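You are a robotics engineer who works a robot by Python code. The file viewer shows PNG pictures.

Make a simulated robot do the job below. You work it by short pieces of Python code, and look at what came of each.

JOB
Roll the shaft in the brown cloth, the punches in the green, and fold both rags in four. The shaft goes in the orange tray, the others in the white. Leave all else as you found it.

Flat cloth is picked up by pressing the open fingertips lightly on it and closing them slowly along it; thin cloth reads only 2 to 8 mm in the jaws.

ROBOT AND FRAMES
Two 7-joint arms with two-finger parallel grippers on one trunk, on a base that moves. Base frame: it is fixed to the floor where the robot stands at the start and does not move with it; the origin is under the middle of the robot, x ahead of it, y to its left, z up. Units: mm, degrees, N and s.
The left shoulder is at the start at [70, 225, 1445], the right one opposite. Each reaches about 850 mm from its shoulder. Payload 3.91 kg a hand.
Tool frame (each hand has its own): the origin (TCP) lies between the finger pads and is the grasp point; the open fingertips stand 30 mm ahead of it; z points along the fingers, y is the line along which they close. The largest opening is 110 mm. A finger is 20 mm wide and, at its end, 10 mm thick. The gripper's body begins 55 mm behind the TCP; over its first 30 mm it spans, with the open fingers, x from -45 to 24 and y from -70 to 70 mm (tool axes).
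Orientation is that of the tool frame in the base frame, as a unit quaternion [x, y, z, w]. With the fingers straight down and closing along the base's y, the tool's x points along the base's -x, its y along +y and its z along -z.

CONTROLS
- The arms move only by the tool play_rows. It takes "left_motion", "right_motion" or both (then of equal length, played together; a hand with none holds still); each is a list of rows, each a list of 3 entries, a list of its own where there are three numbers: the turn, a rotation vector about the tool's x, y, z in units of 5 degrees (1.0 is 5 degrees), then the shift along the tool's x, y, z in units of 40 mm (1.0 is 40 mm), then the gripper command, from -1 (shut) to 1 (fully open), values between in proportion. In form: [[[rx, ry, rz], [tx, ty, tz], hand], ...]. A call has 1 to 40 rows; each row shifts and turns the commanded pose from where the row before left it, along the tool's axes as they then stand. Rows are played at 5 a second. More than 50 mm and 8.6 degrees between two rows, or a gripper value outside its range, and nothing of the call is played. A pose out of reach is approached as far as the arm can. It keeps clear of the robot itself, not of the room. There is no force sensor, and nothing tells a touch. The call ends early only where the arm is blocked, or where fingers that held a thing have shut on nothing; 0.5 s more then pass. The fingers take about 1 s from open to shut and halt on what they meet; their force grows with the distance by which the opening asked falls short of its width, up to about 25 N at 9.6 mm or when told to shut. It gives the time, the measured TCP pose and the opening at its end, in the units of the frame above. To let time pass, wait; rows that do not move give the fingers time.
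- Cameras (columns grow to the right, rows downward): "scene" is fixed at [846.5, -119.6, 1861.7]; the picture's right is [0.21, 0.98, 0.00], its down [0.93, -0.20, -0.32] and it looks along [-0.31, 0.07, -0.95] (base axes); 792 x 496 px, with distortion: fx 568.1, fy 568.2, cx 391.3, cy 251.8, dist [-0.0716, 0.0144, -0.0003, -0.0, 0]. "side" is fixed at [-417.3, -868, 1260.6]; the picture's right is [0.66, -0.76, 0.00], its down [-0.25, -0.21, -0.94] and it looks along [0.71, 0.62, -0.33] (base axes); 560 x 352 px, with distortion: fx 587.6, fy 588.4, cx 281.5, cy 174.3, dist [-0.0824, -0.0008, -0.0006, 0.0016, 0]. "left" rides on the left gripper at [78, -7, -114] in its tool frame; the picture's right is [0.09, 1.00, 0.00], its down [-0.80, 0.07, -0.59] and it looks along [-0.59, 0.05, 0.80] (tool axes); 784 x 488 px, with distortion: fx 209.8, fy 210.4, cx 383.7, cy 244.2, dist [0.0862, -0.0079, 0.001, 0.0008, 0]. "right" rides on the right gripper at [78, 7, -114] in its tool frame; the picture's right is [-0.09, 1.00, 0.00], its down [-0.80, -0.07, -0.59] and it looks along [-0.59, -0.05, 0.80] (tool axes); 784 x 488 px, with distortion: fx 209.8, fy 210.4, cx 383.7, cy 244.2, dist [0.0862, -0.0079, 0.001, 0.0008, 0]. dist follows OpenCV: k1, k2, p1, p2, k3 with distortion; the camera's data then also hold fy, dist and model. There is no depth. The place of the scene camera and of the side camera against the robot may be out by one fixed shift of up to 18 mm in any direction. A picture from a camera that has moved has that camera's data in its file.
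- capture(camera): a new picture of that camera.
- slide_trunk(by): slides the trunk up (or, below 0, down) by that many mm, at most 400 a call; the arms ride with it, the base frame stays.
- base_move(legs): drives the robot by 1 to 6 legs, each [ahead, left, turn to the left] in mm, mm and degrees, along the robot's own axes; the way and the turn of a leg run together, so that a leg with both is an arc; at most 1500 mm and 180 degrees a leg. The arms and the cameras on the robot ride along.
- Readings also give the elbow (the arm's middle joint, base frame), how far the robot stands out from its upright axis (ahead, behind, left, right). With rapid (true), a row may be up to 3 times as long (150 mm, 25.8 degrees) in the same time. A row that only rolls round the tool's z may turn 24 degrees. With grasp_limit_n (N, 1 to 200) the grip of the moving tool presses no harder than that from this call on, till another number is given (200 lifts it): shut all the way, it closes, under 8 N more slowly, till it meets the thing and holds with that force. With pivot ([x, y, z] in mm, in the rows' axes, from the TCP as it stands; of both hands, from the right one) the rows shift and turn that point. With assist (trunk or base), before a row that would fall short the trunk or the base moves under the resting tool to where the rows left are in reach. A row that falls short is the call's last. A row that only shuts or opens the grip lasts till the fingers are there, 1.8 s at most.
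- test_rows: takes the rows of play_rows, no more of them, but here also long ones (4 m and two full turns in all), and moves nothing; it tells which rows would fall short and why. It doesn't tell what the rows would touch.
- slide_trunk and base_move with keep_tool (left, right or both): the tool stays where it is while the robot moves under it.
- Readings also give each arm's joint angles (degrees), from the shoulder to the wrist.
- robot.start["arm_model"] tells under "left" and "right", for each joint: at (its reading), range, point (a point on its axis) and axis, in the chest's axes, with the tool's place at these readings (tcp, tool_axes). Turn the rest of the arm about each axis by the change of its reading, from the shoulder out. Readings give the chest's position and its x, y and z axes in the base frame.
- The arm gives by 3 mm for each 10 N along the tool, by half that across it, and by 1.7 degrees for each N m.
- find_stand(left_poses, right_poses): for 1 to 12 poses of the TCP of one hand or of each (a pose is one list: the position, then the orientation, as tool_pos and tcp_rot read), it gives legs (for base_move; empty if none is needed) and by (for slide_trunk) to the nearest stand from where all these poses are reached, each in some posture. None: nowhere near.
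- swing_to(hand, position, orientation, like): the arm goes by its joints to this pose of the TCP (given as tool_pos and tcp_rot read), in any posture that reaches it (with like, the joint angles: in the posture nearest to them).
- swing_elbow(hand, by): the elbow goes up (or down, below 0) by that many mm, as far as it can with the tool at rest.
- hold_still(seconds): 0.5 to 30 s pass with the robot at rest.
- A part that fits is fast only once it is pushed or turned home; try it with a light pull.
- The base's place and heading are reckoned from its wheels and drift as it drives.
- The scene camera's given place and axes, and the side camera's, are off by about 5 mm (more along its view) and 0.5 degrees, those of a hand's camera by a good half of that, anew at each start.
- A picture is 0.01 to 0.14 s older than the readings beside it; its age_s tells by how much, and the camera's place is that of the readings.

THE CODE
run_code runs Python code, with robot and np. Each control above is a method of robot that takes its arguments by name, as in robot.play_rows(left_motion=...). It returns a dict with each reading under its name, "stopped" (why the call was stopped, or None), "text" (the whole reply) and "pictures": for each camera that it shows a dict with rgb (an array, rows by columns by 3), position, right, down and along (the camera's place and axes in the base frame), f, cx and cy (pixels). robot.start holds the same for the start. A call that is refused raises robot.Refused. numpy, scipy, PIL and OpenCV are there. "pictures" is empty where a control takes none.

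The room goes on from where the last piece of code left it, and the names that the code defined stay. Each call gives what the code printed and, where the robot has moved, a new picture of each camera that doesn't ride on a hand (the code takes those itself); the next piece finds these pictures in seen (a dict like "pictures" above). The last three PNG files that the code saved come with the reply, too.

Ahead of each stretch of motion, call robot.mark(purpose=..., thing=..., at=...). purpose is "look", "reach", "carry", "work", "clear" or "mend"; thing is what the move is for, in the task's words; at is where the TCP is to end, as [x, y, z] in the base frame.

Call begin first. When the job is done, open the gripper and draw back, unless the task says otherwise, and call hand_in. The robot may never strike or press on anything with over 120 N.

Request:
begin()

```text
The code runs in /workdir/runs/start0.
t: 0.0
left_tool_pos: [551.6, 235.5, 990.7]
left_tcp_rot: [0.0, 1.0, 0.0, 0.0]
left_opening: 109.9
left_joint angles: [19.5, 0.6, -1.3, 75.9, 11.3, -95.3, -10.3]
left_elbow: [189.0, 228.0, 1169.0]
right_tool_pos: [333.9, -504.2, 1003.7]
right_tcp_rot: [0.001, 1.0, 0.0, -0.001]
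right_opening: 109.9
right_joint angles: [1.4, -0.2, 48.8, 100.3, -5.7, -101.1, -43.2]
right_elbow: [90.0, -239.0, 1145.0]
trunk travel left (down, up): [-940.0, 0.0]
robot x, y, heading: [-1.9, 0.2, 0.3]
stands out: [600.0, 260.0, 300.0, 570.0]
chest position: [4.6, -1.1, 1444.8]
chest axes: [[1.0, 0.0, -0.0032], [0.0, 1.0, 0.0008], [0.0032, -0.0008, 1.0]]
at 0 s; pictures: scene, side
```

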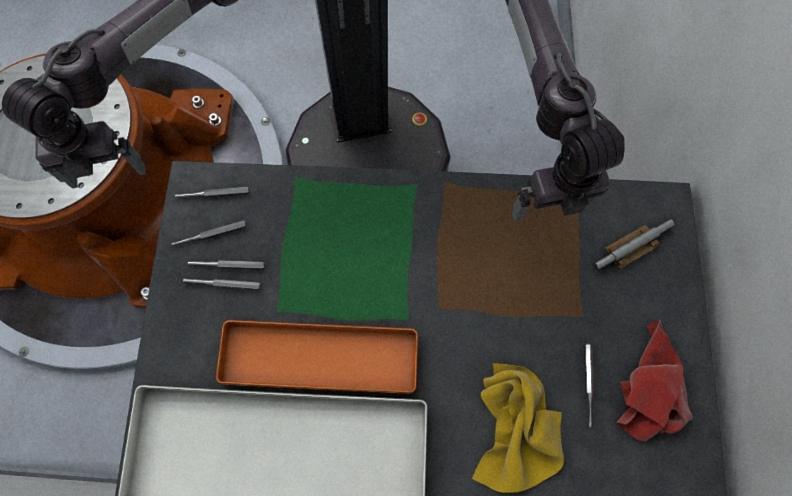

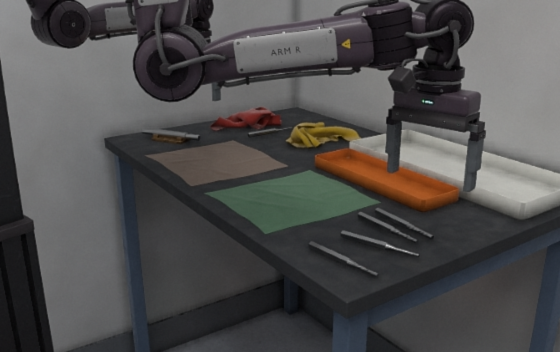

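```python
import cv2, numpy as np, json
from PIL import Image
print(robot.start.keys())
for k,v in robot.start.items():
    if k not in('pictures','text'): print(k, v)
P=robot.start['pictures']
for k,v in P.items(): print(k,{a:b for a,b in v.items() if a!='rgb'})
def save(rgb,name,crop=None,s=2):
    im=rgb
    if crop: im=rgb[crop[1]:crop[3],crop[0]:crop[2]]
    im=cv2.resize(im,None,fx=s,fy=s,interpolation=cv2.INTER_CUBIC)
    Image.fromarray(im).save(name)
save(P['scene']['rgb'],'scene.png',s=2)
l=robot.capture(camera='left'); r=robot.capture(camera='right')
print(l.keys())
L0=l['pictures']['left']; R0=r['pictures']['right']
save(L0['rgb'],'l.png'); save(R0['rgb'],'r.png')
print({a:b for a,b in L0.items() if a!='rgb'})
```

```text
dict_keys(['stopped', 'text', 't', 'left_tool_pos', 'left_tcp_rot', 'left_opening', 'left_joint angles', 'left_elbow', 'right_tool_pos', 'right_tcp_rot', 'right_opening', 'right_joint angles', 'right_elbow', 'trunk travel left (down, up)', 'robot x, y, heading', 'stands out', 'chest position', 'chest axes', 'pictures', 'arm_model'])
stopped None
t 0.0
left_tool_pos [551.6, 235.5, 990.7]
left_tcp_rot [0.0, 1.0, 0.0, 0.0]
left_opening 109.9
left_joint angles [19.5, 0.6, -1.3, 75.9, 11.3, -95.3, -10.3]
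left_elbow [189.0, 228.0, 1169.0]
right_tool_pos [333.9, -504.2, 1003.7]
right_tcp_rot [0.001, 1.0, 0.0, -0.001]
right_opening 109.9
right_joint angles [1.4, -0.2, 48.8, 100.3, -5.7, -101.1, -43.2]
right_elbow [90.0, -239.0, 1145.0]
trunk travel left (down, up) [-940.0, 0.0]
robot x, y, heading [-1.9, 0.2, 0.3]
stands out [600.0, 260.0, 300.0, 570.0]
chest position [4.6, -1.1, 1444.8]
chest axes [[1.0, 0.0, -0.0032], [0.0, 1.0, 0.0008], [0.0032, -0.0008, 1.0]]
arm_model {'left': {'at': [19.46, 0.65, -1.26, 75.89, 11.32, -95.26, -10.26], 'range': [[-66.0, 170.0], [-23.0, 147.0], [-147.0, 147.0], [2.0, 144.0], [-84.0, 84.0], [-115.0, 115.0], [-172.0, 172.0]], 'point': [[65.4, 156.1, 0.3], [65.4, 226.1, 0.2], [95.6, 227.1, -84.5], [185.0, 228.9, -275.6], [470.6, 223.9, -268.1], [544.0, 237.2, -260.8], [544.4, 237.2, -315.8]], 'axis': [[0.0, -1.0, 0.0008], [0.9418, 0.0003, 0.3362], [-0.3362, -0.0106, 0.9417], [-0.017, -0.9997, -0.0173], [-0.0964, -0.0156, 0.9952], [0.1787, -0.9839, 0.0019], [-0.0062, 0.0008, 1.0]], 'slides': [False, False, False, False, False, False, False], 'tcp': [545.2, 237.1, -450.8], 'tool_axes': [[-1.0, -0.0006, -0.0062], [-0.0006, 1.0, -0.0008], [0.0062, -0.0008, -1.0]]}, 'right': {'at': [1.4, -0.17, 48.82, 100.34, -5.71, -101.09, -43.16], 'range': [[-66.0, 170.0], [-23.0, 147.0], [-147.0, 147.0], [2.0, 144.0], [-84.0, 84.0], [-115.0, 115.0], [-172.0, 172.0]], 'point': [[65.4, -153.9, 0.5], [65.4, -223.9, 0.6], [67.8, -223.7, -89.4], [86.8, -238.2, -299.0], [272.8, -452.0, -262.8], [326.4, -502.4, -248.1], [326.7, -502.5, -303.1]], 'axis': [[0.0, -1.0, 0.0008], [-0.9996, 0.0, -0.0276], [0.0276, 0.0023, -0.9996], [-0.7523, -0.6585, -0.0222], [0.1453, -0.1329, -0.9804], [-0.6847, -0.7288, -0.0027], [0.0052, -0.0012, -1.0]], 'slides': [False, False, False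, False, False, False, False], 'tcp': [327.4, -502.6, -438.1], 'tool_axes': [[-1.0, 0.001, -0.0052], [0.001, 1.0, -0.0012], [0.0052, -0.0012, -1.0]]}}
scene {'position': array([ 846.5, -119.6, 1861.7]), 'right': array([0.209 , 0.9779, 0.    ]), 'down': array([ 0.9276, -0.1983, -0.3166]), 'along': array([-0.3096,  0.0662, -0.9486]), 'f': 568.1, 'cx': 391.3, 'cy': 251.8, 'fy': 568.2, 'dist': array([-0.0716,  0.0144, -0.0003, -0.    ,  0.    ]), 'model': 'radial', 'age_s': 0.132}
right {'position': array([ 256.1, -497.8, 1117.6]), 'right': array([ 0.0878,  0.9961, -0.0014]), 'down': array([ 0.8018, -0.0698,  0.5935]), 'along': array([ 0.591 , -0.0532, -0.8048]), 'f': 209.8, 'cx': 383.7, 'cy': 244.2, 'fy': 210.4, 'dist': array([ 0.0862, -0.0079,  0.001 ,  0.0008,  0.    ]), 'model': 'radial', 'age_s': 0.129}
left {'position': array([ 473.6,  227.9, 1103.9]), 'right': array([-8.98e-02,  9.96e-01, -9.00e-04]), 'down': array([0.8012, 0.0728, 0.5941]), 'along': array([ 0.5917,  0.0526, -0.8044]), 'f': 209.8, 'cx': 383.7, 'cy': 244.2, 'fy': 210.4, 'dist': array([ 0.0862, -0.0079,  0.001 ,  0.0008,  0.    ]), 'model': 'radial', 'age_s': 0.111}
side {'position': array([-417.3, -868. , 1260.6]), 'right': array([ 0.6555, -0.7552,  0.    ]), 'down': array([-0.2476, -0.2149, -0.9447]), 'along': array([ 0.7135,  0.6192, -0.3279]), 'f': 587.6, 'cx': 281.5, 'cy': 174.3, 'fy': 588.4, 'dist': array([-0.0824, -0.0008, -0.0006,  0.0016,  0.    ]), 'model': 'radial', 'age_s': 0.123}
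dict_keys(['stopped', 'text', 'taken', 'pictures'])
{'position': array([ 473.6,  227.9, 1103.9]), 'right': array([-8.98e-02,  9.96e-01, -9.00e-04]), 'down': array([0.8012, 0.0728, 0.5941]), 'along': array([ 0.5917,  0.0526, -0.8044]), 'f': 209.8, 'cx': 383.7, 'cy': 244.2, 'fy': 210.4, 'dist': array([ 0.0862, -0.0079,  0.001 ,  0.0008,  0.    ]), 'model': 'radial', 'age_s': 0.111}
at 0 s; pictures: scene.png, l.png, r.png
```

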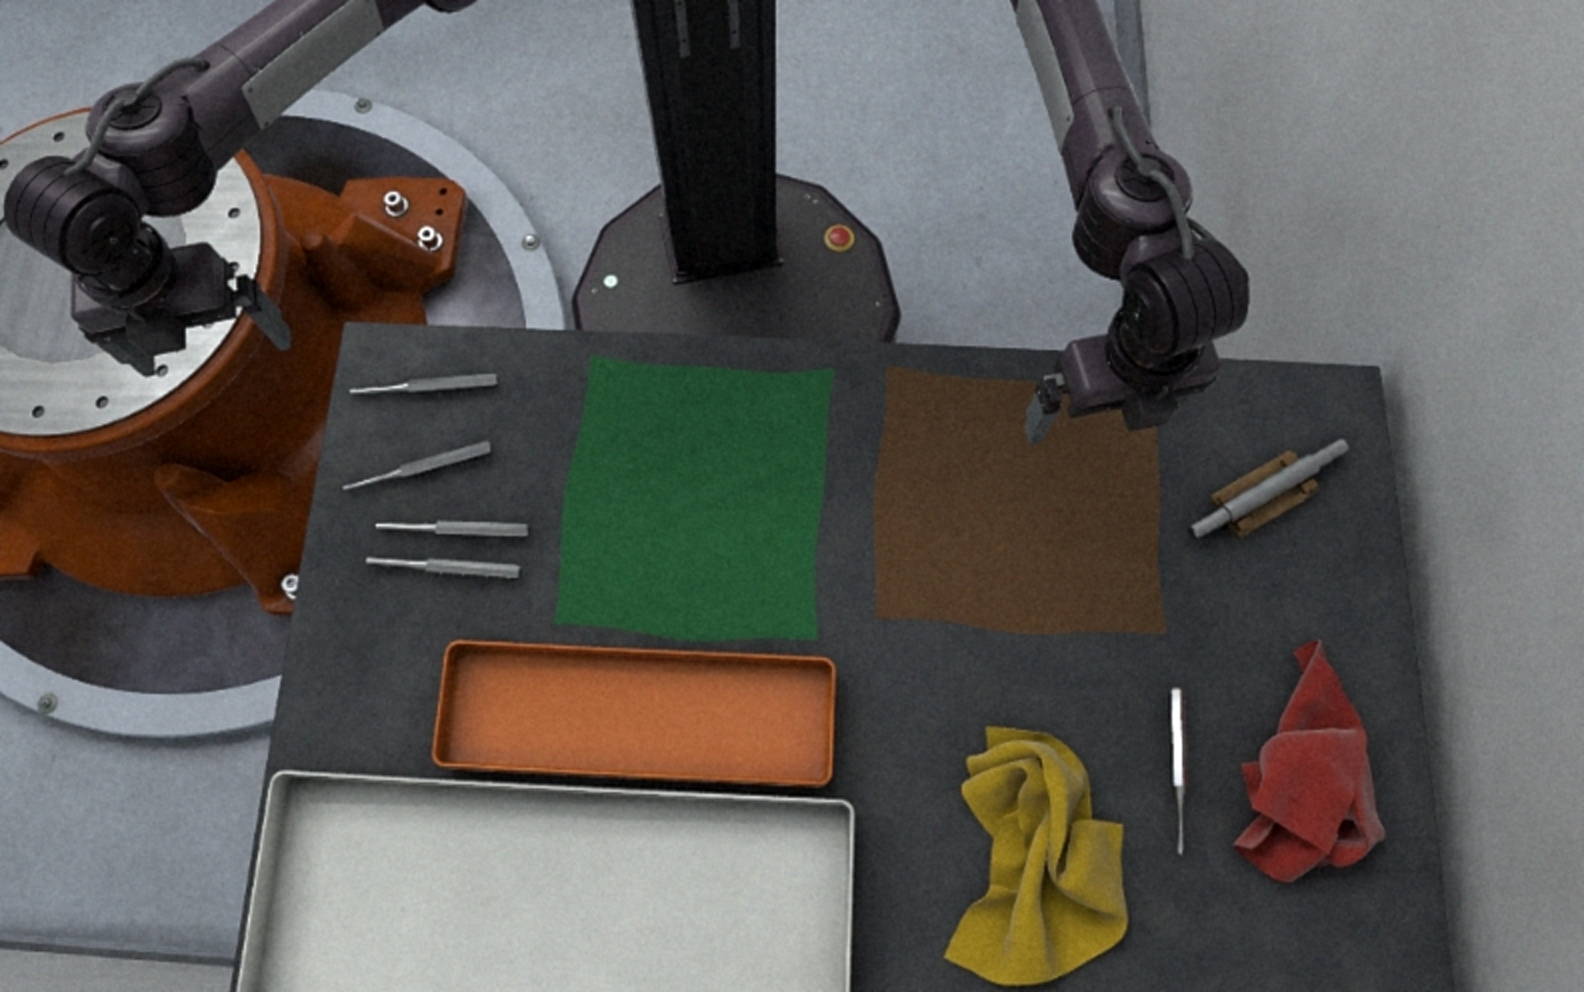

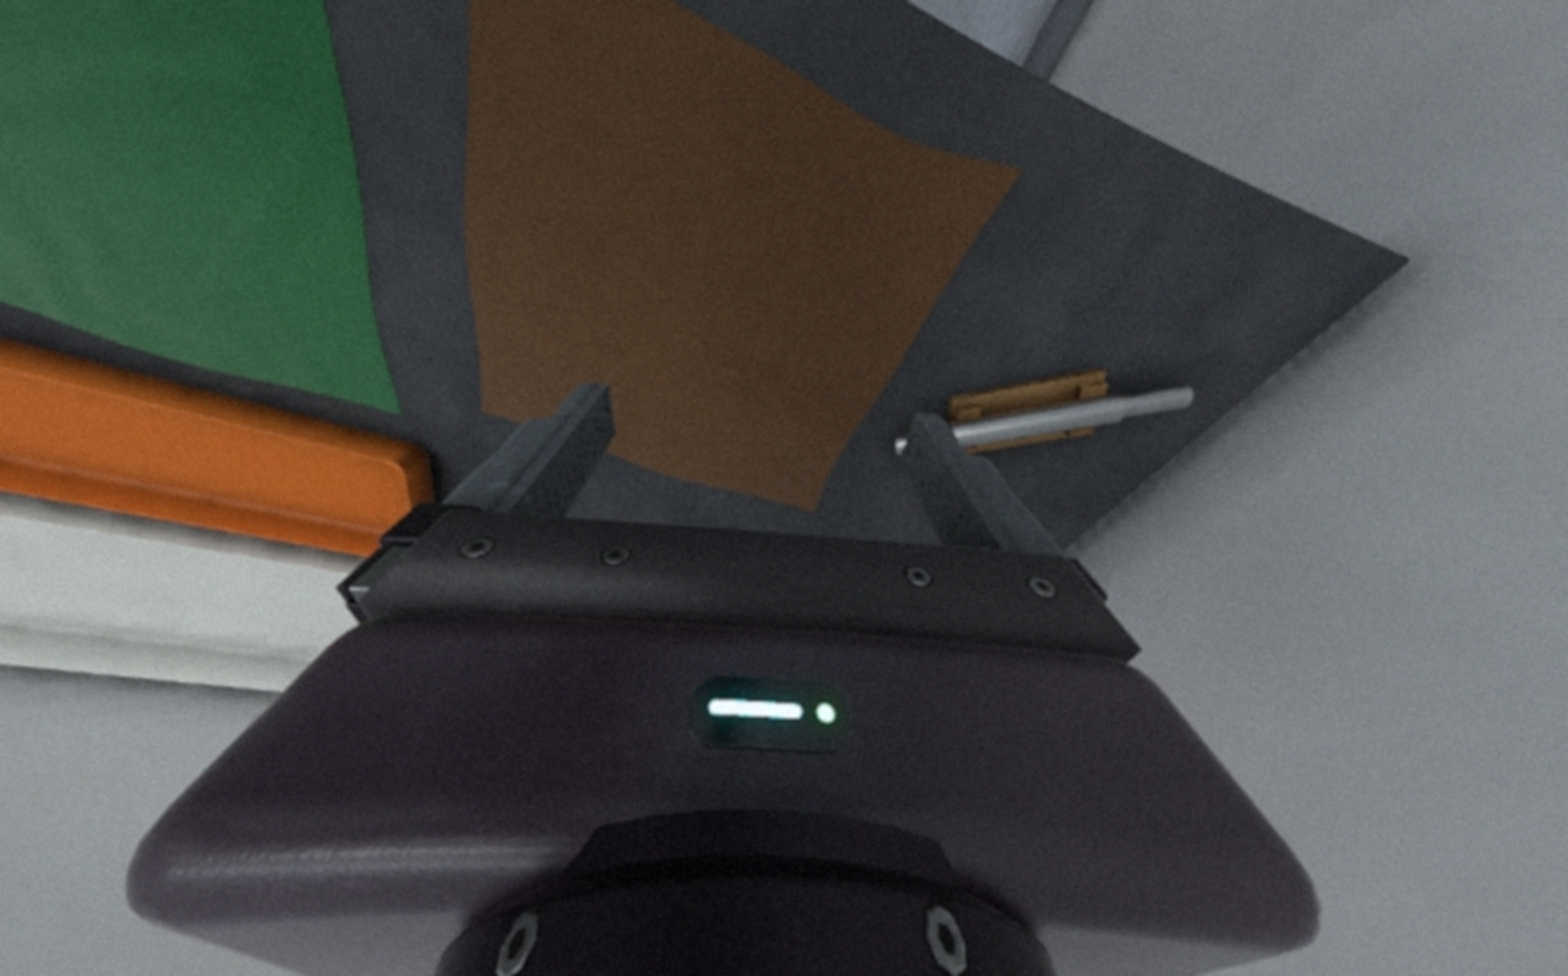

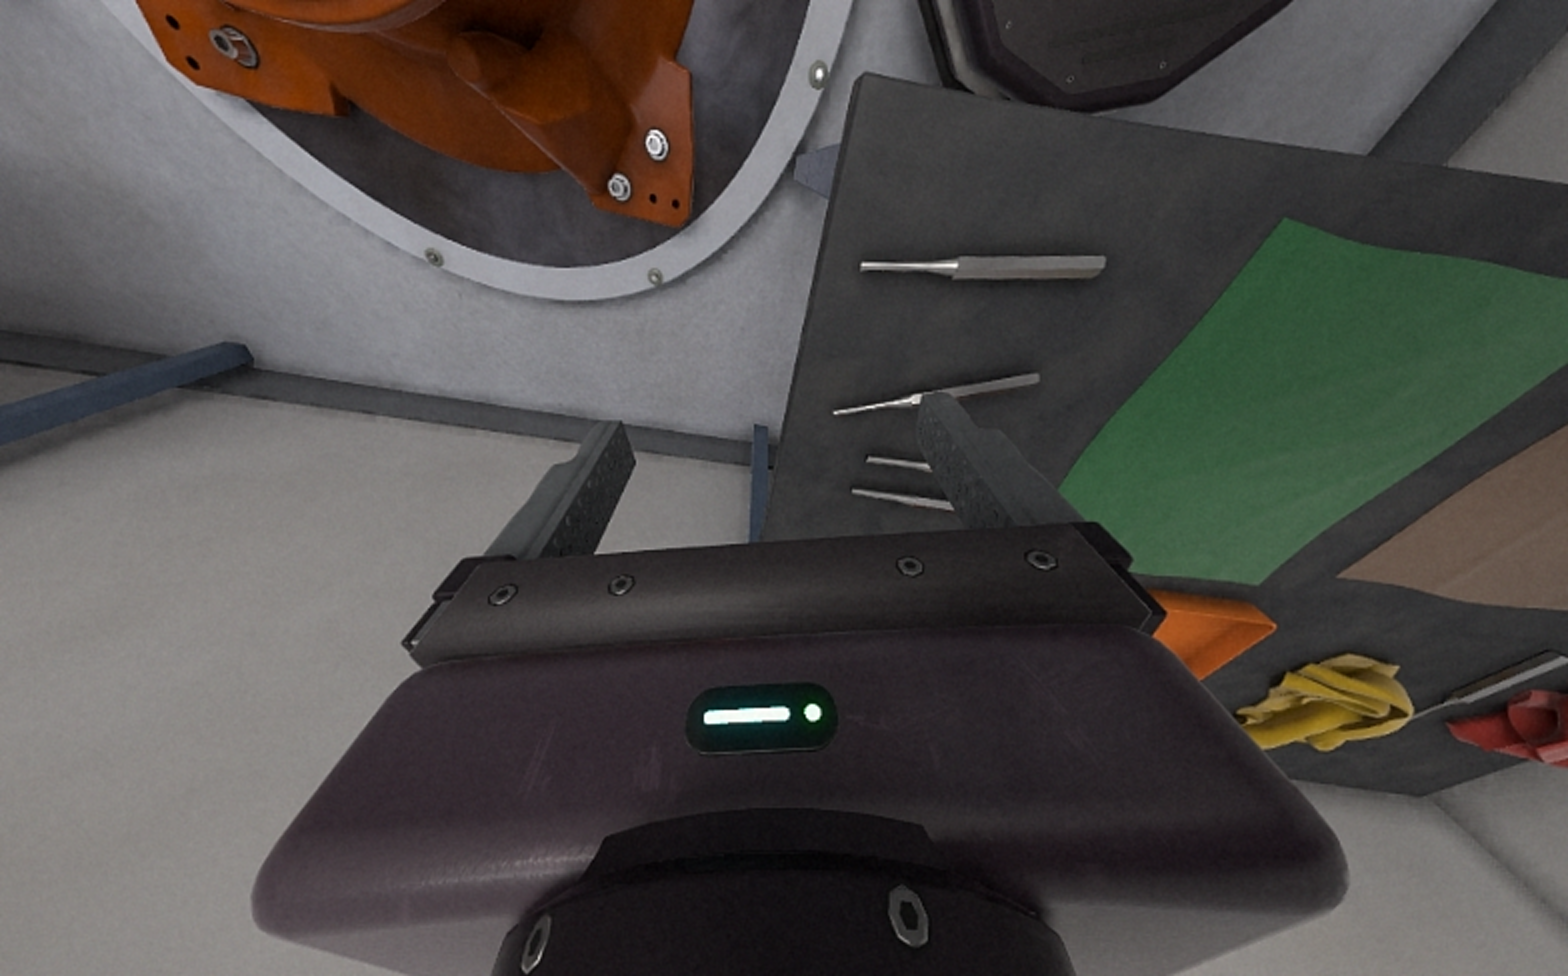

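```python
S0=P['scene']; D0=P['side']
def K(c): return np.array([[c['f'],0,c['cx']],[0,c.get('fy',c['f']),c['cy']],[0,0,1.]])
def Rm(c):
    R=np.array([c['right'],c['down'],c['along']],float)
    u,s,vt=np.linalg.svd(R); return u@vt
def ray(c,uv):
    p=cv2.undistortPointsIter(np.array(uv,float).reshape(-1,1,2),K(c),np.array(c['dist'],float),None,None,(cv2.TERM_CRITERIA_COUNT|cv2.TERM_CRITERIA_EPS,100,1e-9)).reshape(-1,2)
    d=np.c_[p,np.ones(len(p))]@Rm(c)
    return d/np.linalg.norm(d,axis=1,keepdims=True)
def onz(c,uv,z):
    d=ray(c,uv); o=np.array(c['position'],float)
    t=(z-o[2])/d[:,2]
    r=o+d*t[:,None]
    return r[0] if np.ndim(uv)==1 else r
def proj(c,X):
    X=np.array(X,float); one=X.ndim==1; X=X.reshape(-1,3)
    Y=(X-np.array(c['position']))@Rm(c).T
    p,_=cv2.projectPoints(Y,np.zeros(3),np.zeros(3),K(c),np.array(c['dist'],float))
    p=p.reshape(-1,2)
    return p[0] if one else p
def tri(*obs):
    A=np.zeros((3,3));b=np.zeros(3);L=[]
    for c,uv in obs:
        d=ray(c,uv)[0];o=np.array(c['position'],float);M=np.eye(3)-np.outer(d,d);A+=M;b+=M@o;L.append((M,o))
    x=np.linalg.solve(A,b)
    return x.round(1),[round(float(np.linalg.norm(M@(x-o))),1) for M,o in L]
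h=lambda u,v:((u+.5)/2-.5,(v+.5)/2-.5)
print('tbl NR',tri((S0,h(345,323)),(R0,h(862,73))))
print('tbl NL',tri((S0,h(1380,367)),(L0,h(1409,259))))
print('green NR',tri((S0,h(591,356)),(R0,h(1285,218))))
print('green FL',tri((S0,h(817,639)),(R0,h(1262,584)),(L0,h(401,414))))
print('brown FR',tri((S0,h(876,617)),(R0,h(1337,576)),(L0,h(482,412))))
print('brown FL',tri((S0,h(1166,633)),(L0,h(813,511))))
print('p1 tip',tri((S0,h(350,391)),(R0,h(861,266))))
print('p1 end',tri((S0,h(497,379)),(R0,h(1106,266))))
print('shaft',tri((S0,h(1346,445)),(L0,h(1193,396))),tri((S0,h(1194,530)),(L0,h(897,446))))
save(S0['rgb'],'a.png',(460,300,720,496),6)
save(S0['rgb'],'b.png',(160,160,300,310),7)
save(D0['rgb'],'c.png',(90,90,560,300),3.4)
```

```text
tbl NR (array([ 225.6, -448.4,  827.3]), [3.1, 3.1])
tbl NL (array([493.8, 579.3, 823.1]), [3.7, 3.7])
green NR (array([ 312.2, -207. ,  814. ]), [4.4, 4.4])
green FL (array([645.1, -38.1, 803.9]), [7.2, 0.5, 7.0])
brown FR (array([636.7,  20.1, 803.7]), [7.1, 1.7, 6.8])
brown FL (array([706.2, 285.1, 813.4]), [4.2, 4.2])
p1 tip (array([ 305.3, -446.4,  834.3]), [1.1, 1.1])
p1 end (array([ 322.2, -301.9,  827.2]), [2.9, 2.9])
shaft (array([569.8, 503.1, 842.6]), [0.3, 0.3]) (array([620. , 330.9, 840.6]), [3.0, 3.0])
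at 0 s; pictures: a.png, b.png, c.png
```

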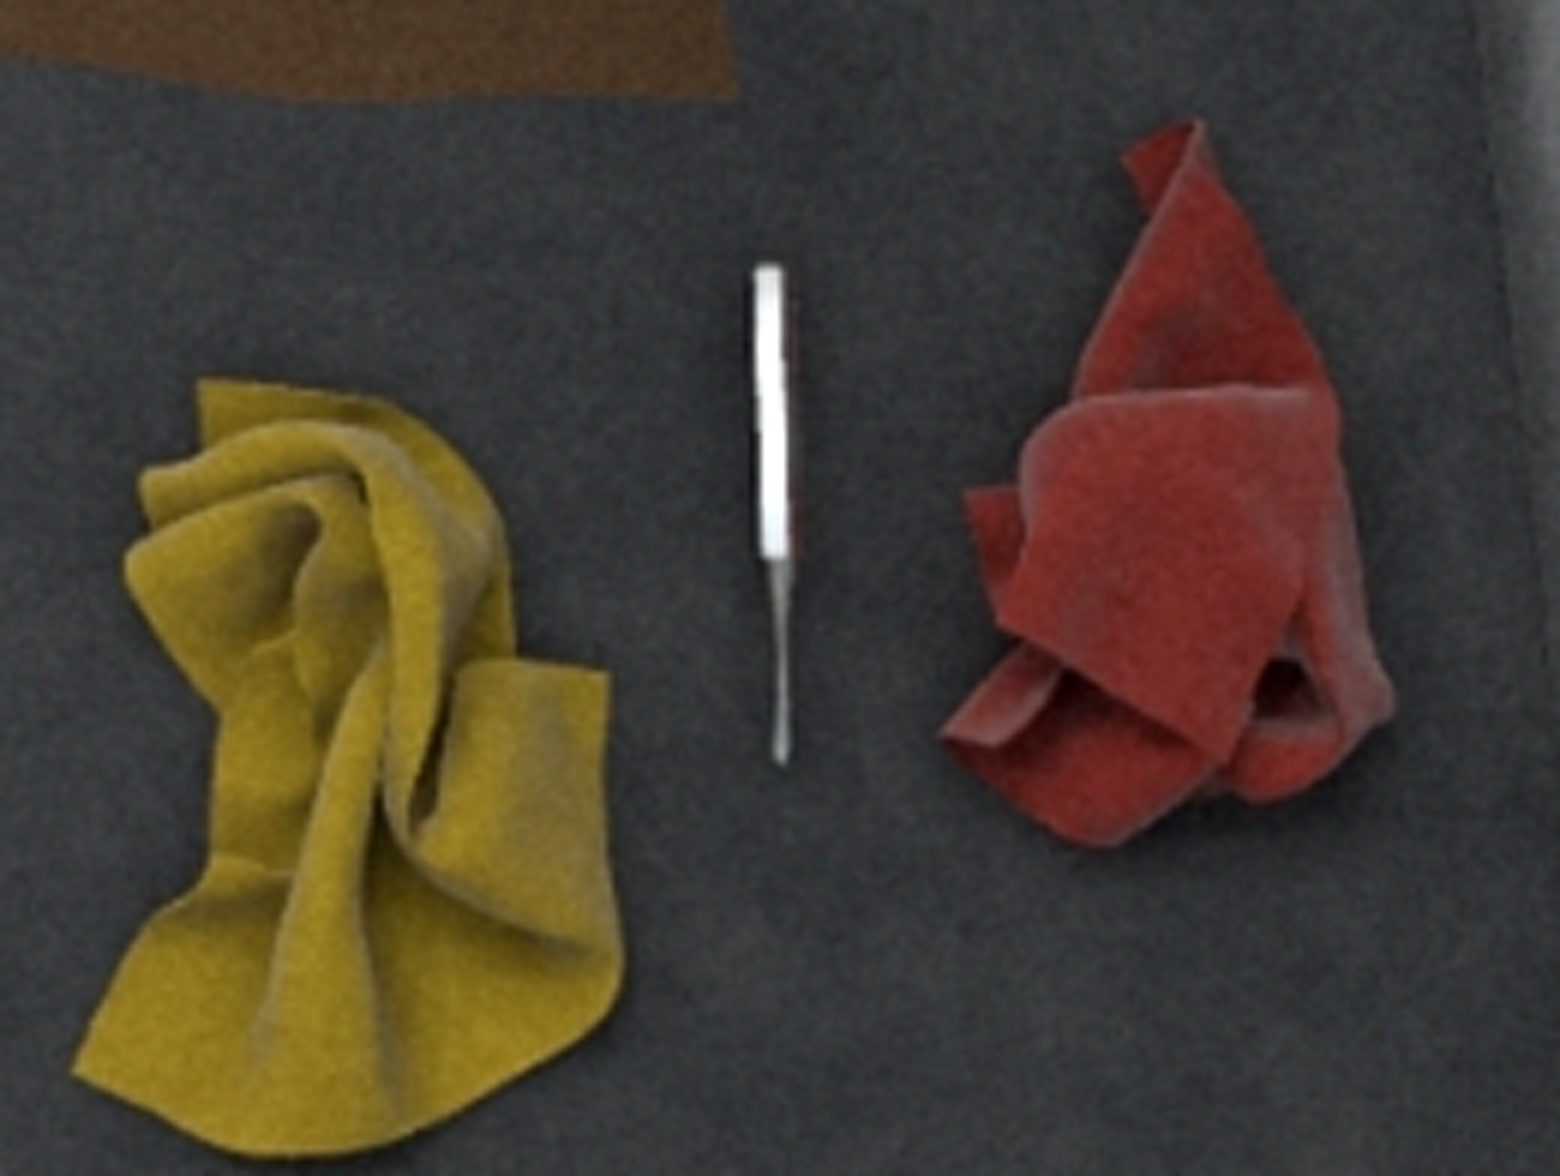

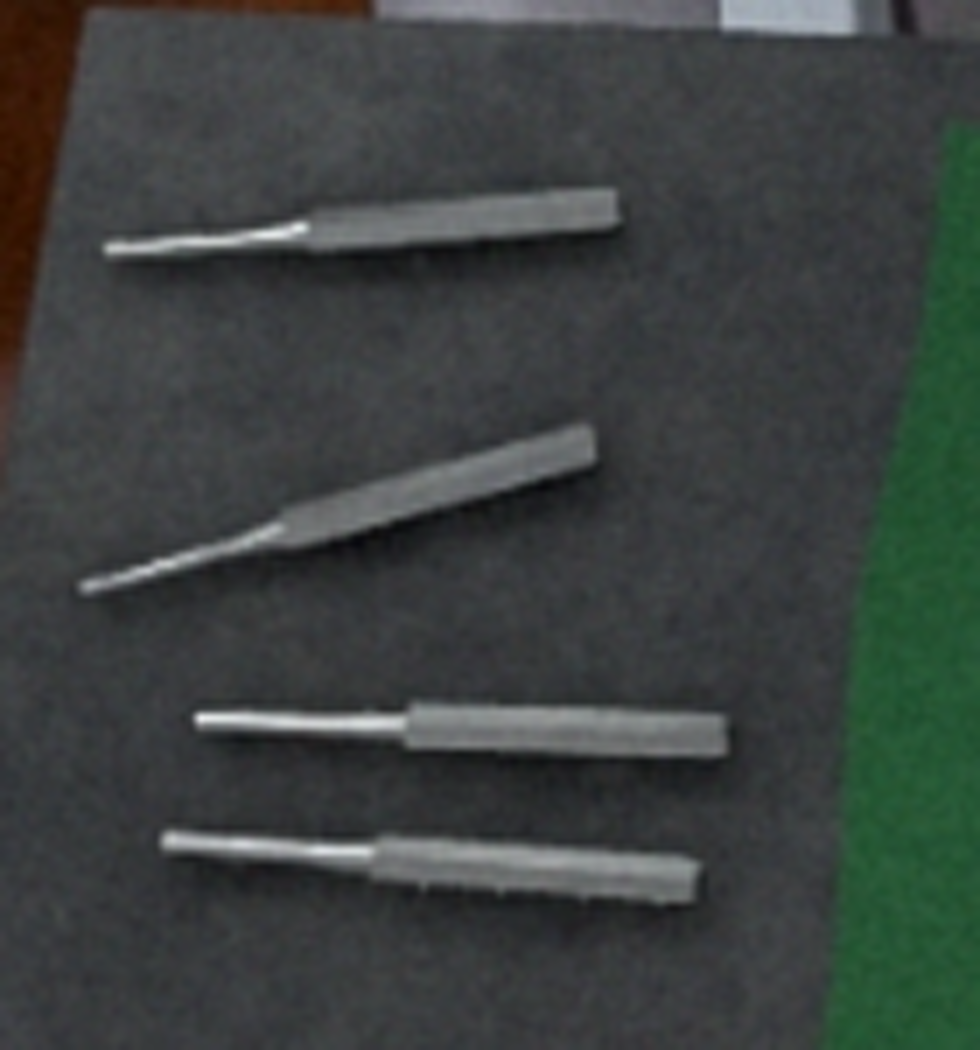

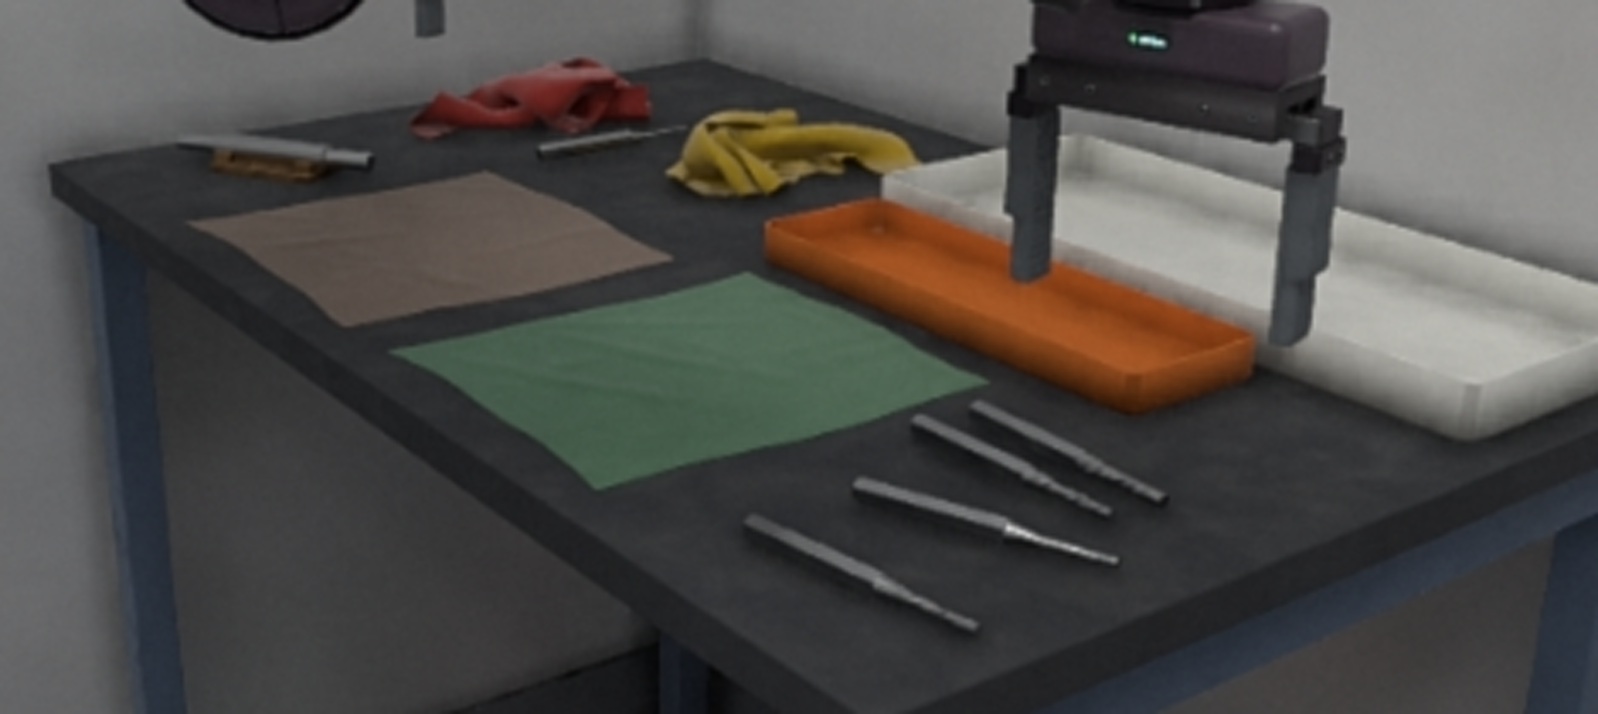

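```python
def avg(cam,n=6):
    ps=[robot.capture(camera=cam)['pictures'][cam] for _ in range(n)]
    c=dict(ps[-1]); c['rgb']=np.mean([p['rgb'].astype(float) for p in ps],0).round().astype(np.uint8); return c
S0=avg('scene');D0=avg('side');L0=avg('left');R0=avg('right')
def patches(items,name,r=10,s=12,cols=6,gam=0.7):
    out=[]
    for lab,c,uv in items:
        u,v=uv
        M=np.array([[s,0,-(u-r)*s],[0,s,-(v-r)*s]],float)
        im=cv2.warpAffine(c['rgb'],M,(2*r*s,2*r*s),flags=cv2.INTER_CUBIC)
        im=(255*(im/255.)**gam).astype(np.uint8).copy()
        cv2.drawMarker(im,(r*s,r*s),(255,0,255),cv2.MARKER_CROSS,14,1)
        cv2.putText(im,lab,(3,14),0,0.5,(255,255,0),1)
        cv2.rectangle(im,(0,0),(2*r*s-1,2*r*s-1),(0,0,0),1)
        out.append(im)
    while len(out)%cols: out.append(np.zeros_like(out[0]))
    Image.fromarray(np.vstack([np.hstack(out[i:i+cols]) for i in range(0,len(out),cols)])).save(name)
d=lambda u,v:((u+.5)/3.4-.5+90,(v+.5)/3.4-.5+90)
cams={'S':S0,'D':D0,'L':L0,'R':R0}
obs={
'tNR':{'S':h(345,323),'R':h(862,73),'D':(348,305)},
'tNL':{'S':h(1380,367),'L':h(1409,259),'D':d(50,165)},
'gNR':{'S':h(591,356),'R':h(1285,218),'D':d(598,490)},
'gNL':{'S':h(834,369),'D':d(388,351)},
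'gFR':{'S':h(555,623),'D':d(990,382)},
'gFL':{'S':h(817,639),'R':h(1262,584),'L':h(401,414),'D':d(748,272)},
'bFR':{'S':h(876,617),'R':h(1337,576),'L':h(482,412),'D':d(674,259)},
'bFL':{'S':h(1166,633),'L':h(813,511),'D':d(487,172)},
'bNR':{'S':h(887,367),'D':d(345,326)},
'bNL':{'L':h(1019,171),'D':d(188,222)},
'p1t':{'S':h(350,391),'R':h(861,266),'D':d(975,627)},
'p2t':{'S':h(343,488),'R':h(834,412),'D':d(1117,562)},
'p3t':{'S':h(375,525),'R':h(867,459),'D':d(1109,512)},
'p4t':{'S':h(366,560),'R':h(852,492),'D':d(1164,499)},
}
patches([(k+c,cams[c],uv) for k,o in obs.items() for c,uv in o.items()],'a.png',r=8,s=12,cols=8)
```

```text
at 0 s; pictures: a.png
```

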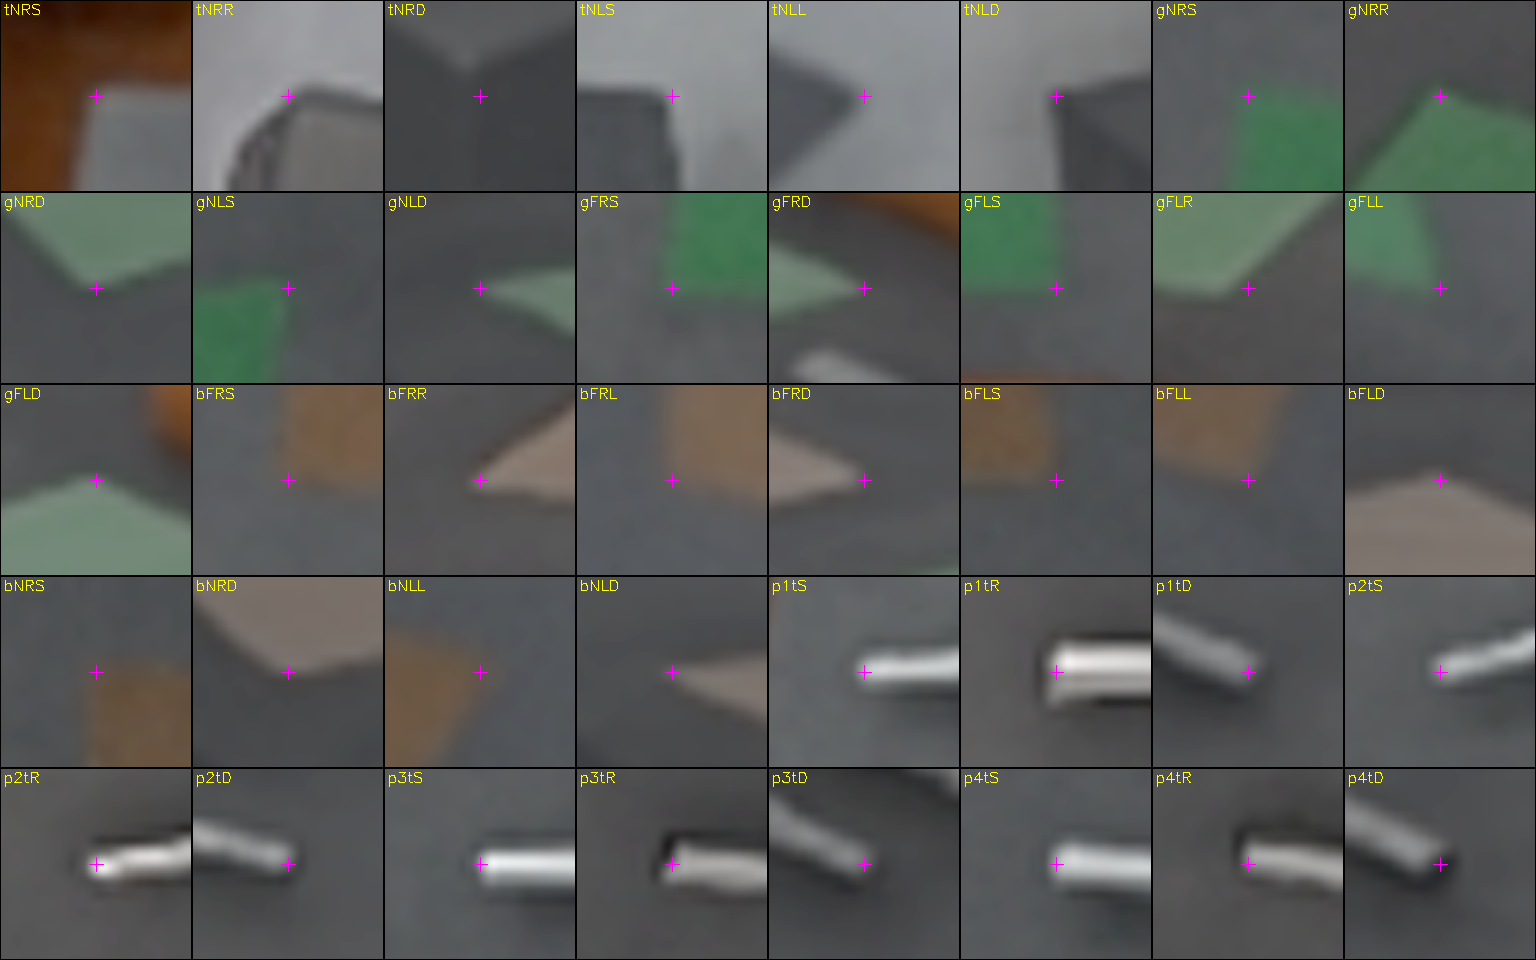

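```python
from scipy.spatial.transform import Rotation as Rot
adj={'tNR':{'S':(-4,-9),'R':(8,3),'D':(-13,-24)},'tNL':{'S':(-4,-4),'L':(0,2),'D':(-6,-3)},'gNR':{'S':(-5,-8),'R':(-3,-8),'D':(-3,3)},
'gNL':{'S':(3,-8),'D':(0,0)},'gFR':{'S':(-8,4),'D':(3,0)},'gFL':{'S':(2,4),'R':(-20,7),'L':(3,6),'D':(-3,-4)},
'bFR':{'S':(-8,2),'R':(-12,5),'L':(-6,0),'D':(4,-2)},'bFL':{'S':(0,2),'L':(4,0),'D':(0,-6)},'bNR':{'S':(-9,-10),'D':(-3,3)},'bNL':{'L':(8,-12),'D':(-4,0)},
'p1t':{'S':(-6,0),'R':(-5,2),'D':(0,-4)},'p2t':{'S':(-5,-2),'R':(-6,3),'D':(0,-5)},'p3t':{'S':(0,1),'R':(-3,0),'D':(0,-3)},'p4t':{'S':(-3,0),'R':(-4,-6),'D':(2,-2)}}
obs2={k:{c:np.array(uv)+np.array(adj[k][c])/12 for c,uv in o.items()} for k,o in obs.items()}
st=robot.start
def fing(st,hand,op=None):
    p=np.array(st[hand+'_tool_pos']);R=Rot.from_quat(st[hand+'_tcp_rot']).as_matrix();w=(op or st[hand+'_opening'])/2
    return [[p+R@np.array([x,s*y,30]) for x,y in((-10,w),(10,w),(10,w+10),(-10,w+10))] for s in(-1,1)]
def ov(c,polys,crop,s,gam=.7):
    im=cv2.resize(c['rgb'][crop[1]:crop[3],crop[0]:crop[2]],None,fx=s,fy=s,interpolation=cv2.INTER_CUBIC)
    im=(255*(im/255.)**gam).astype(np.uint8).copy()
    for pl in polys:
        q=(proj(c,np.array(pl))-np.array(crop[:2])+.5)*s-.5
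        cv2.polylines(im,[q.round().astype(np.int32)],True,(255,0,255),1)
    return im
Image.fromarray(np.vstack([ov(L0,fing(st,'left'),(260,175,500,240),6),ov(R0,fing(st,'right'),(260,175,500,240),6)])).save('a.png')
Image.fromarray(np.hstack([ov(S0,fing(st,'right'),(50,120,160,200),7),ov(S0,fing(st,'left'),(500,160,610,240),7)])).save('b.png')
Image.fromarray(np.hstack([ov(D0,fing(st,'right'),(375,130,495,210),8),ov(D0,fing(st,'left'),(190,50,250,130),8)])).save('c.png')
```

```text
at 0 s; pictures: a.png, b.png, c.png
```

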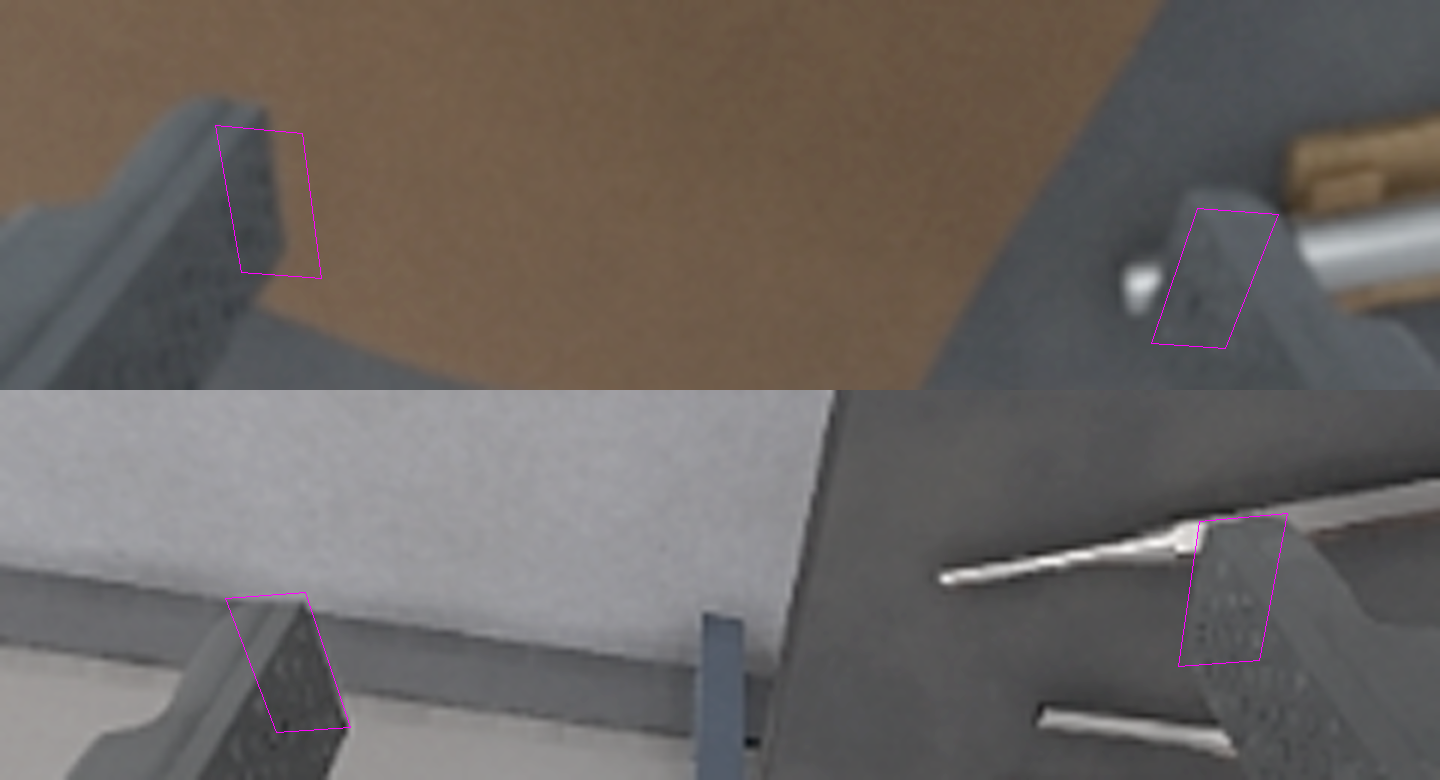

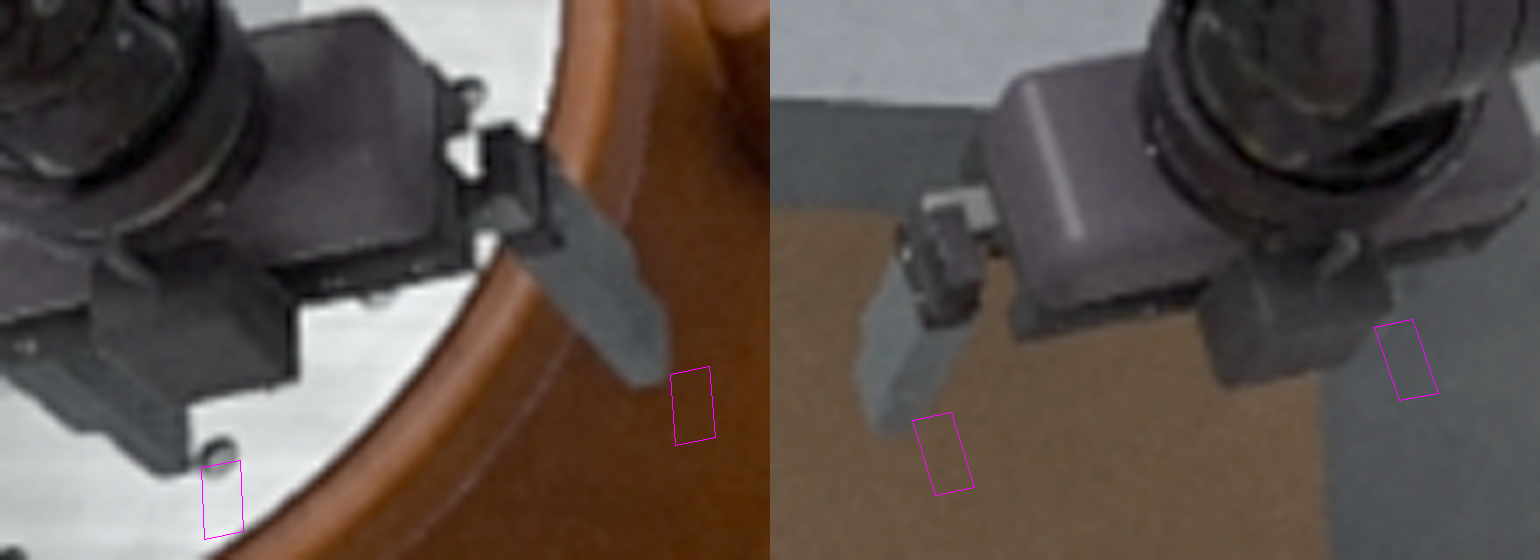

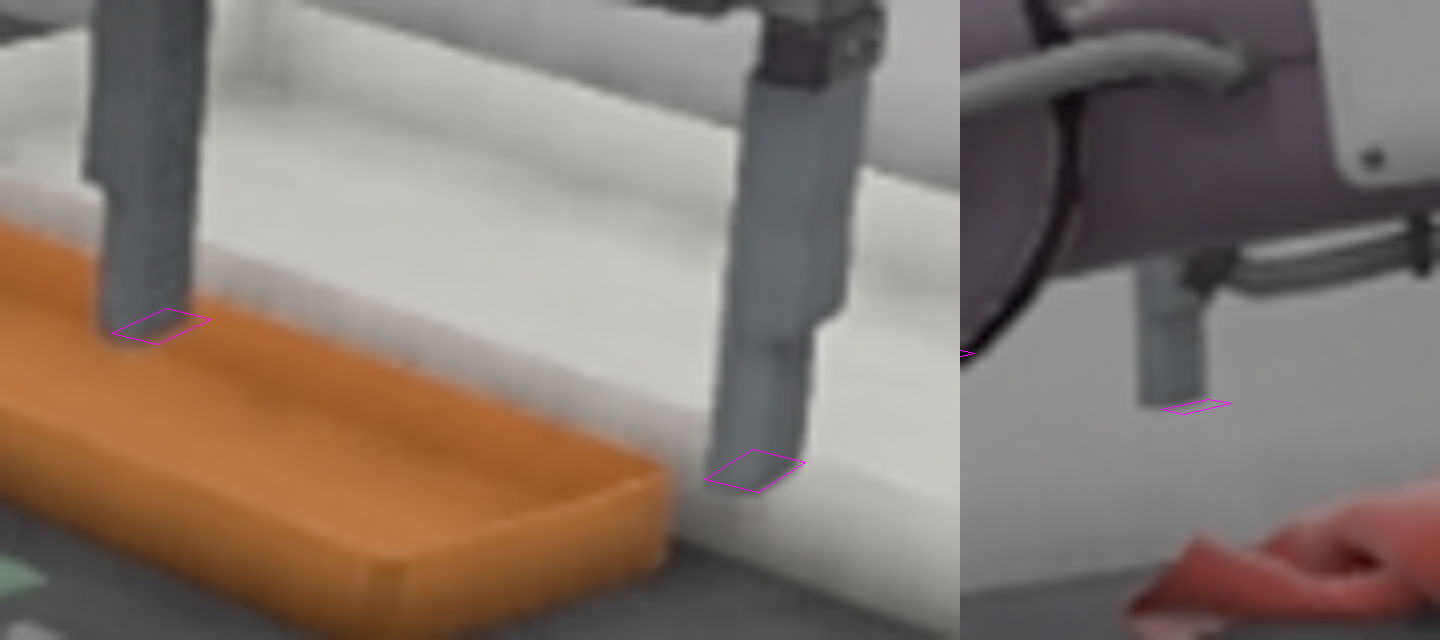

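```python
from scipy.optimize import least_squares
fl=fing(st,'left');fr=fing(st,'right')
def px(u,v,crop,s): return np.array([(u+.5)/s-.5+crop[0],(v+.5)/s-.5+crop[1]])
known=[('L',fl[0][1],px(268,106,(260,175),6),.7),('L',fl[0][0],px(287,255,(260,175),6),.7),('L',fl[1][1],px(1183,189,(260,175),6),1),
('R',fr[0][1],px(302,598-390,(260,175),6),.7),('R',fr[0][0],px(348,728-390,(260,175),6),.7),('R',fr[1][1],px(1205,522-390,(260,175),6),1),
('S',(fr[1][0]+fr[1][3])/2,px(653,386,(50,120),7),.8),('S',(fr[0][0]+fr[0][3])/2,px(174,476,(50,120),7),.8),('S',(fl[0][0]+fl[0][3])/2,px(891-770,433,(500,160),7),.8),
('D',np.mean(fr[1],0),px(143,330,(375,130),8),.6),('D',np.mean(fr[0],0),px(755,472,(375,130),8),.6),('D',np.mean(fl[0],0),px(1173-960,404,(190,50),8),.6)]
def corr(c,dp,dr):
    c=dict(c);R=Rm(c);Q=Rot.from_rotvec(np.radians(dr)).as_matrix()
    R=R@Q.T
    c['right'],c['down'],c['along']=R;c['position']=np.array(c['position'])+dp;return c
names=list(obs2)
def unpack(x):
    sh=x[:3];C={}
    for i,k in enumerate('SDLR'):
        C[k]=corr(cams[k],x[3+6*i:6+6*i]+(sh if k in 'SD' else 0),x[6+6*i:9+6*i])
    return C,x[27],x[28:].reshape(-1,3)
def res(x):
    C,zt,X=unpack(x);r=list(x[:3]/10)
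    for i,k in enumerate('SDLR'):
        f=1 if k in 'SD' else .6
        r+=list(x[3+6*i:6+6*i]/(4*f))+list(x[6+6*i:9+6*i]/(.4*f))
    for n,Xi in zip(names,X):
        for c,uv in obs2[n].items(): r+=list((proj(C[c],Xi)-uv)/.6)
        r.append((Xi[2]-zt-{'t':0,'g':1.5,'b':1.5,'p':6}[n[0]])/1)
    for c,Xk,uv,s in known: r+=list((proj(C[c],Xk)-uv)/s)
    return np.array(r)
x0=np.r_[np.zeros(27),820,np.concatenate([tri(*[(cams[c],uv) for c,uv in obs2[n].items()])[0] for n in names])]
sol=least_squares(res,x0,loss='soft_l1');x=sol.x
cov=np.linalg.inv(sol.jac.T@sol.jac)
print(x[:3].round(1),x[3:27].reshape(4,6).round(2),x[27],np.sqrt(cov[27,27]),np.sqrt((res(x)**2).mean()))
C,ZT,X=unpack(x)
for n,Xi in zip(names,X):print(n,Xi.round(1),{c:(proj(C[c],Xi)-uv).round(1).tolist() for c,uv in obs2[n].items()})
for c,Xk,uv,s in known: print(c,(proj(C[c],Xk)-uv).round(1))
```

```text
[12.1  4.9 -0.6] [[ 0.31  1.72  0.02  0.24 -0.29  0.01]
 [ 0.95 -0.89 -0.12  0.11  0.28 -0.08]
 [ 2.62  2.71 -0.09  0.14 -0.09  0.29]
 [-0.14 -0.43 -0.11  0.34  0.02 -0.22]] 799.5407632778341 1.0120748525532863 0.5881358098747888
tNR [ 224.9 -443.8  798.1] {'S': [-0.1, 0.2], 'R': [-0.1, -0.2], 'D': [-0.0, -1.1]}
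tNL [499.4 609.3 799.3] {'S': [-0.1, 0.2], 'L': [0.1, -0.0], 'D': [0.3, -0.2]}
gNR [ 318.5 -195.8  800.3] {'S': [-0.3, -0.1], 'R': [0.0, 0.1], 'D': [-0.2, -0.4]}
gNL [385.8  47.2 800.8] {'S': [-0.1, 0.1], 'D': [-0.2, -0.3]}
gFR [ 590.5 -274.2  800.5] {'S': [-0.4, 0.1], 'D': [-0.4, -0.5]}
gFL [657.  -31.  800.6] {'S': [0.0, -0.2], 'R': [-0.1, 0.3], 'L': [-0.1, 0.2], 'D': [-0.3, 0.1]}
bFR [647.4  26.7 800.7] {'S': [-0.2, -0.1], 'R': [0.0, 0.2], 'L': [0.1, -0.1], 'D': [0.1, -0.2]}
bFL [721.7 296.9 800.9] {'S': [0.1, -0.2], 'L': [-0.2, 0.2], 'D': [-0.1, 0.1]}
bNR [394.2  99.3 801.3] {'S': [0.0, 0.1], 'D': [-0.0, 0.2]}
bNL [468.3 369.9 801.3] {'L': [0.0, 0.0], 'D': [0.1, 0.3]}
p1t [ 310.7 -441.5  806.9] {'S': [0.6, 0.1], 'R': [0.2, -0.2], 'D': [0.8, 0.5]}
p2t [ 413.  -458.3  806.1] {'S': [0.3, -0.1], 'R': [0.0, 0.1], 'D': [0.2, 0.4]}
p3t [ 459.4 -429.2  806.9] {'S': [0.5, 0.1], 'R': [0.2, -0.2], 'D': [0.6, 0.5]}
p4t [ 493.1 -442.3  806.6] {'S': [0.4, 0.3], 'R': [-0.4, -0.2], 'D': [-0.1, 0.2]}
L [0. 0.]
L [0.5 0.1]
L [-1.1 -0.4]
R [ 0.3 -0.2]
R [0.1 0.6]
R [-1.2 -0.3]
S [-1.5 -0.7]
S [-0.5 -0.3]
S [0.6 0.2]
D [ 0.3 -0.3]
D [-1.   0.1]
D [-0.2 -0.1]
at 0 s; pictures: none, as the robot has not moved
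```

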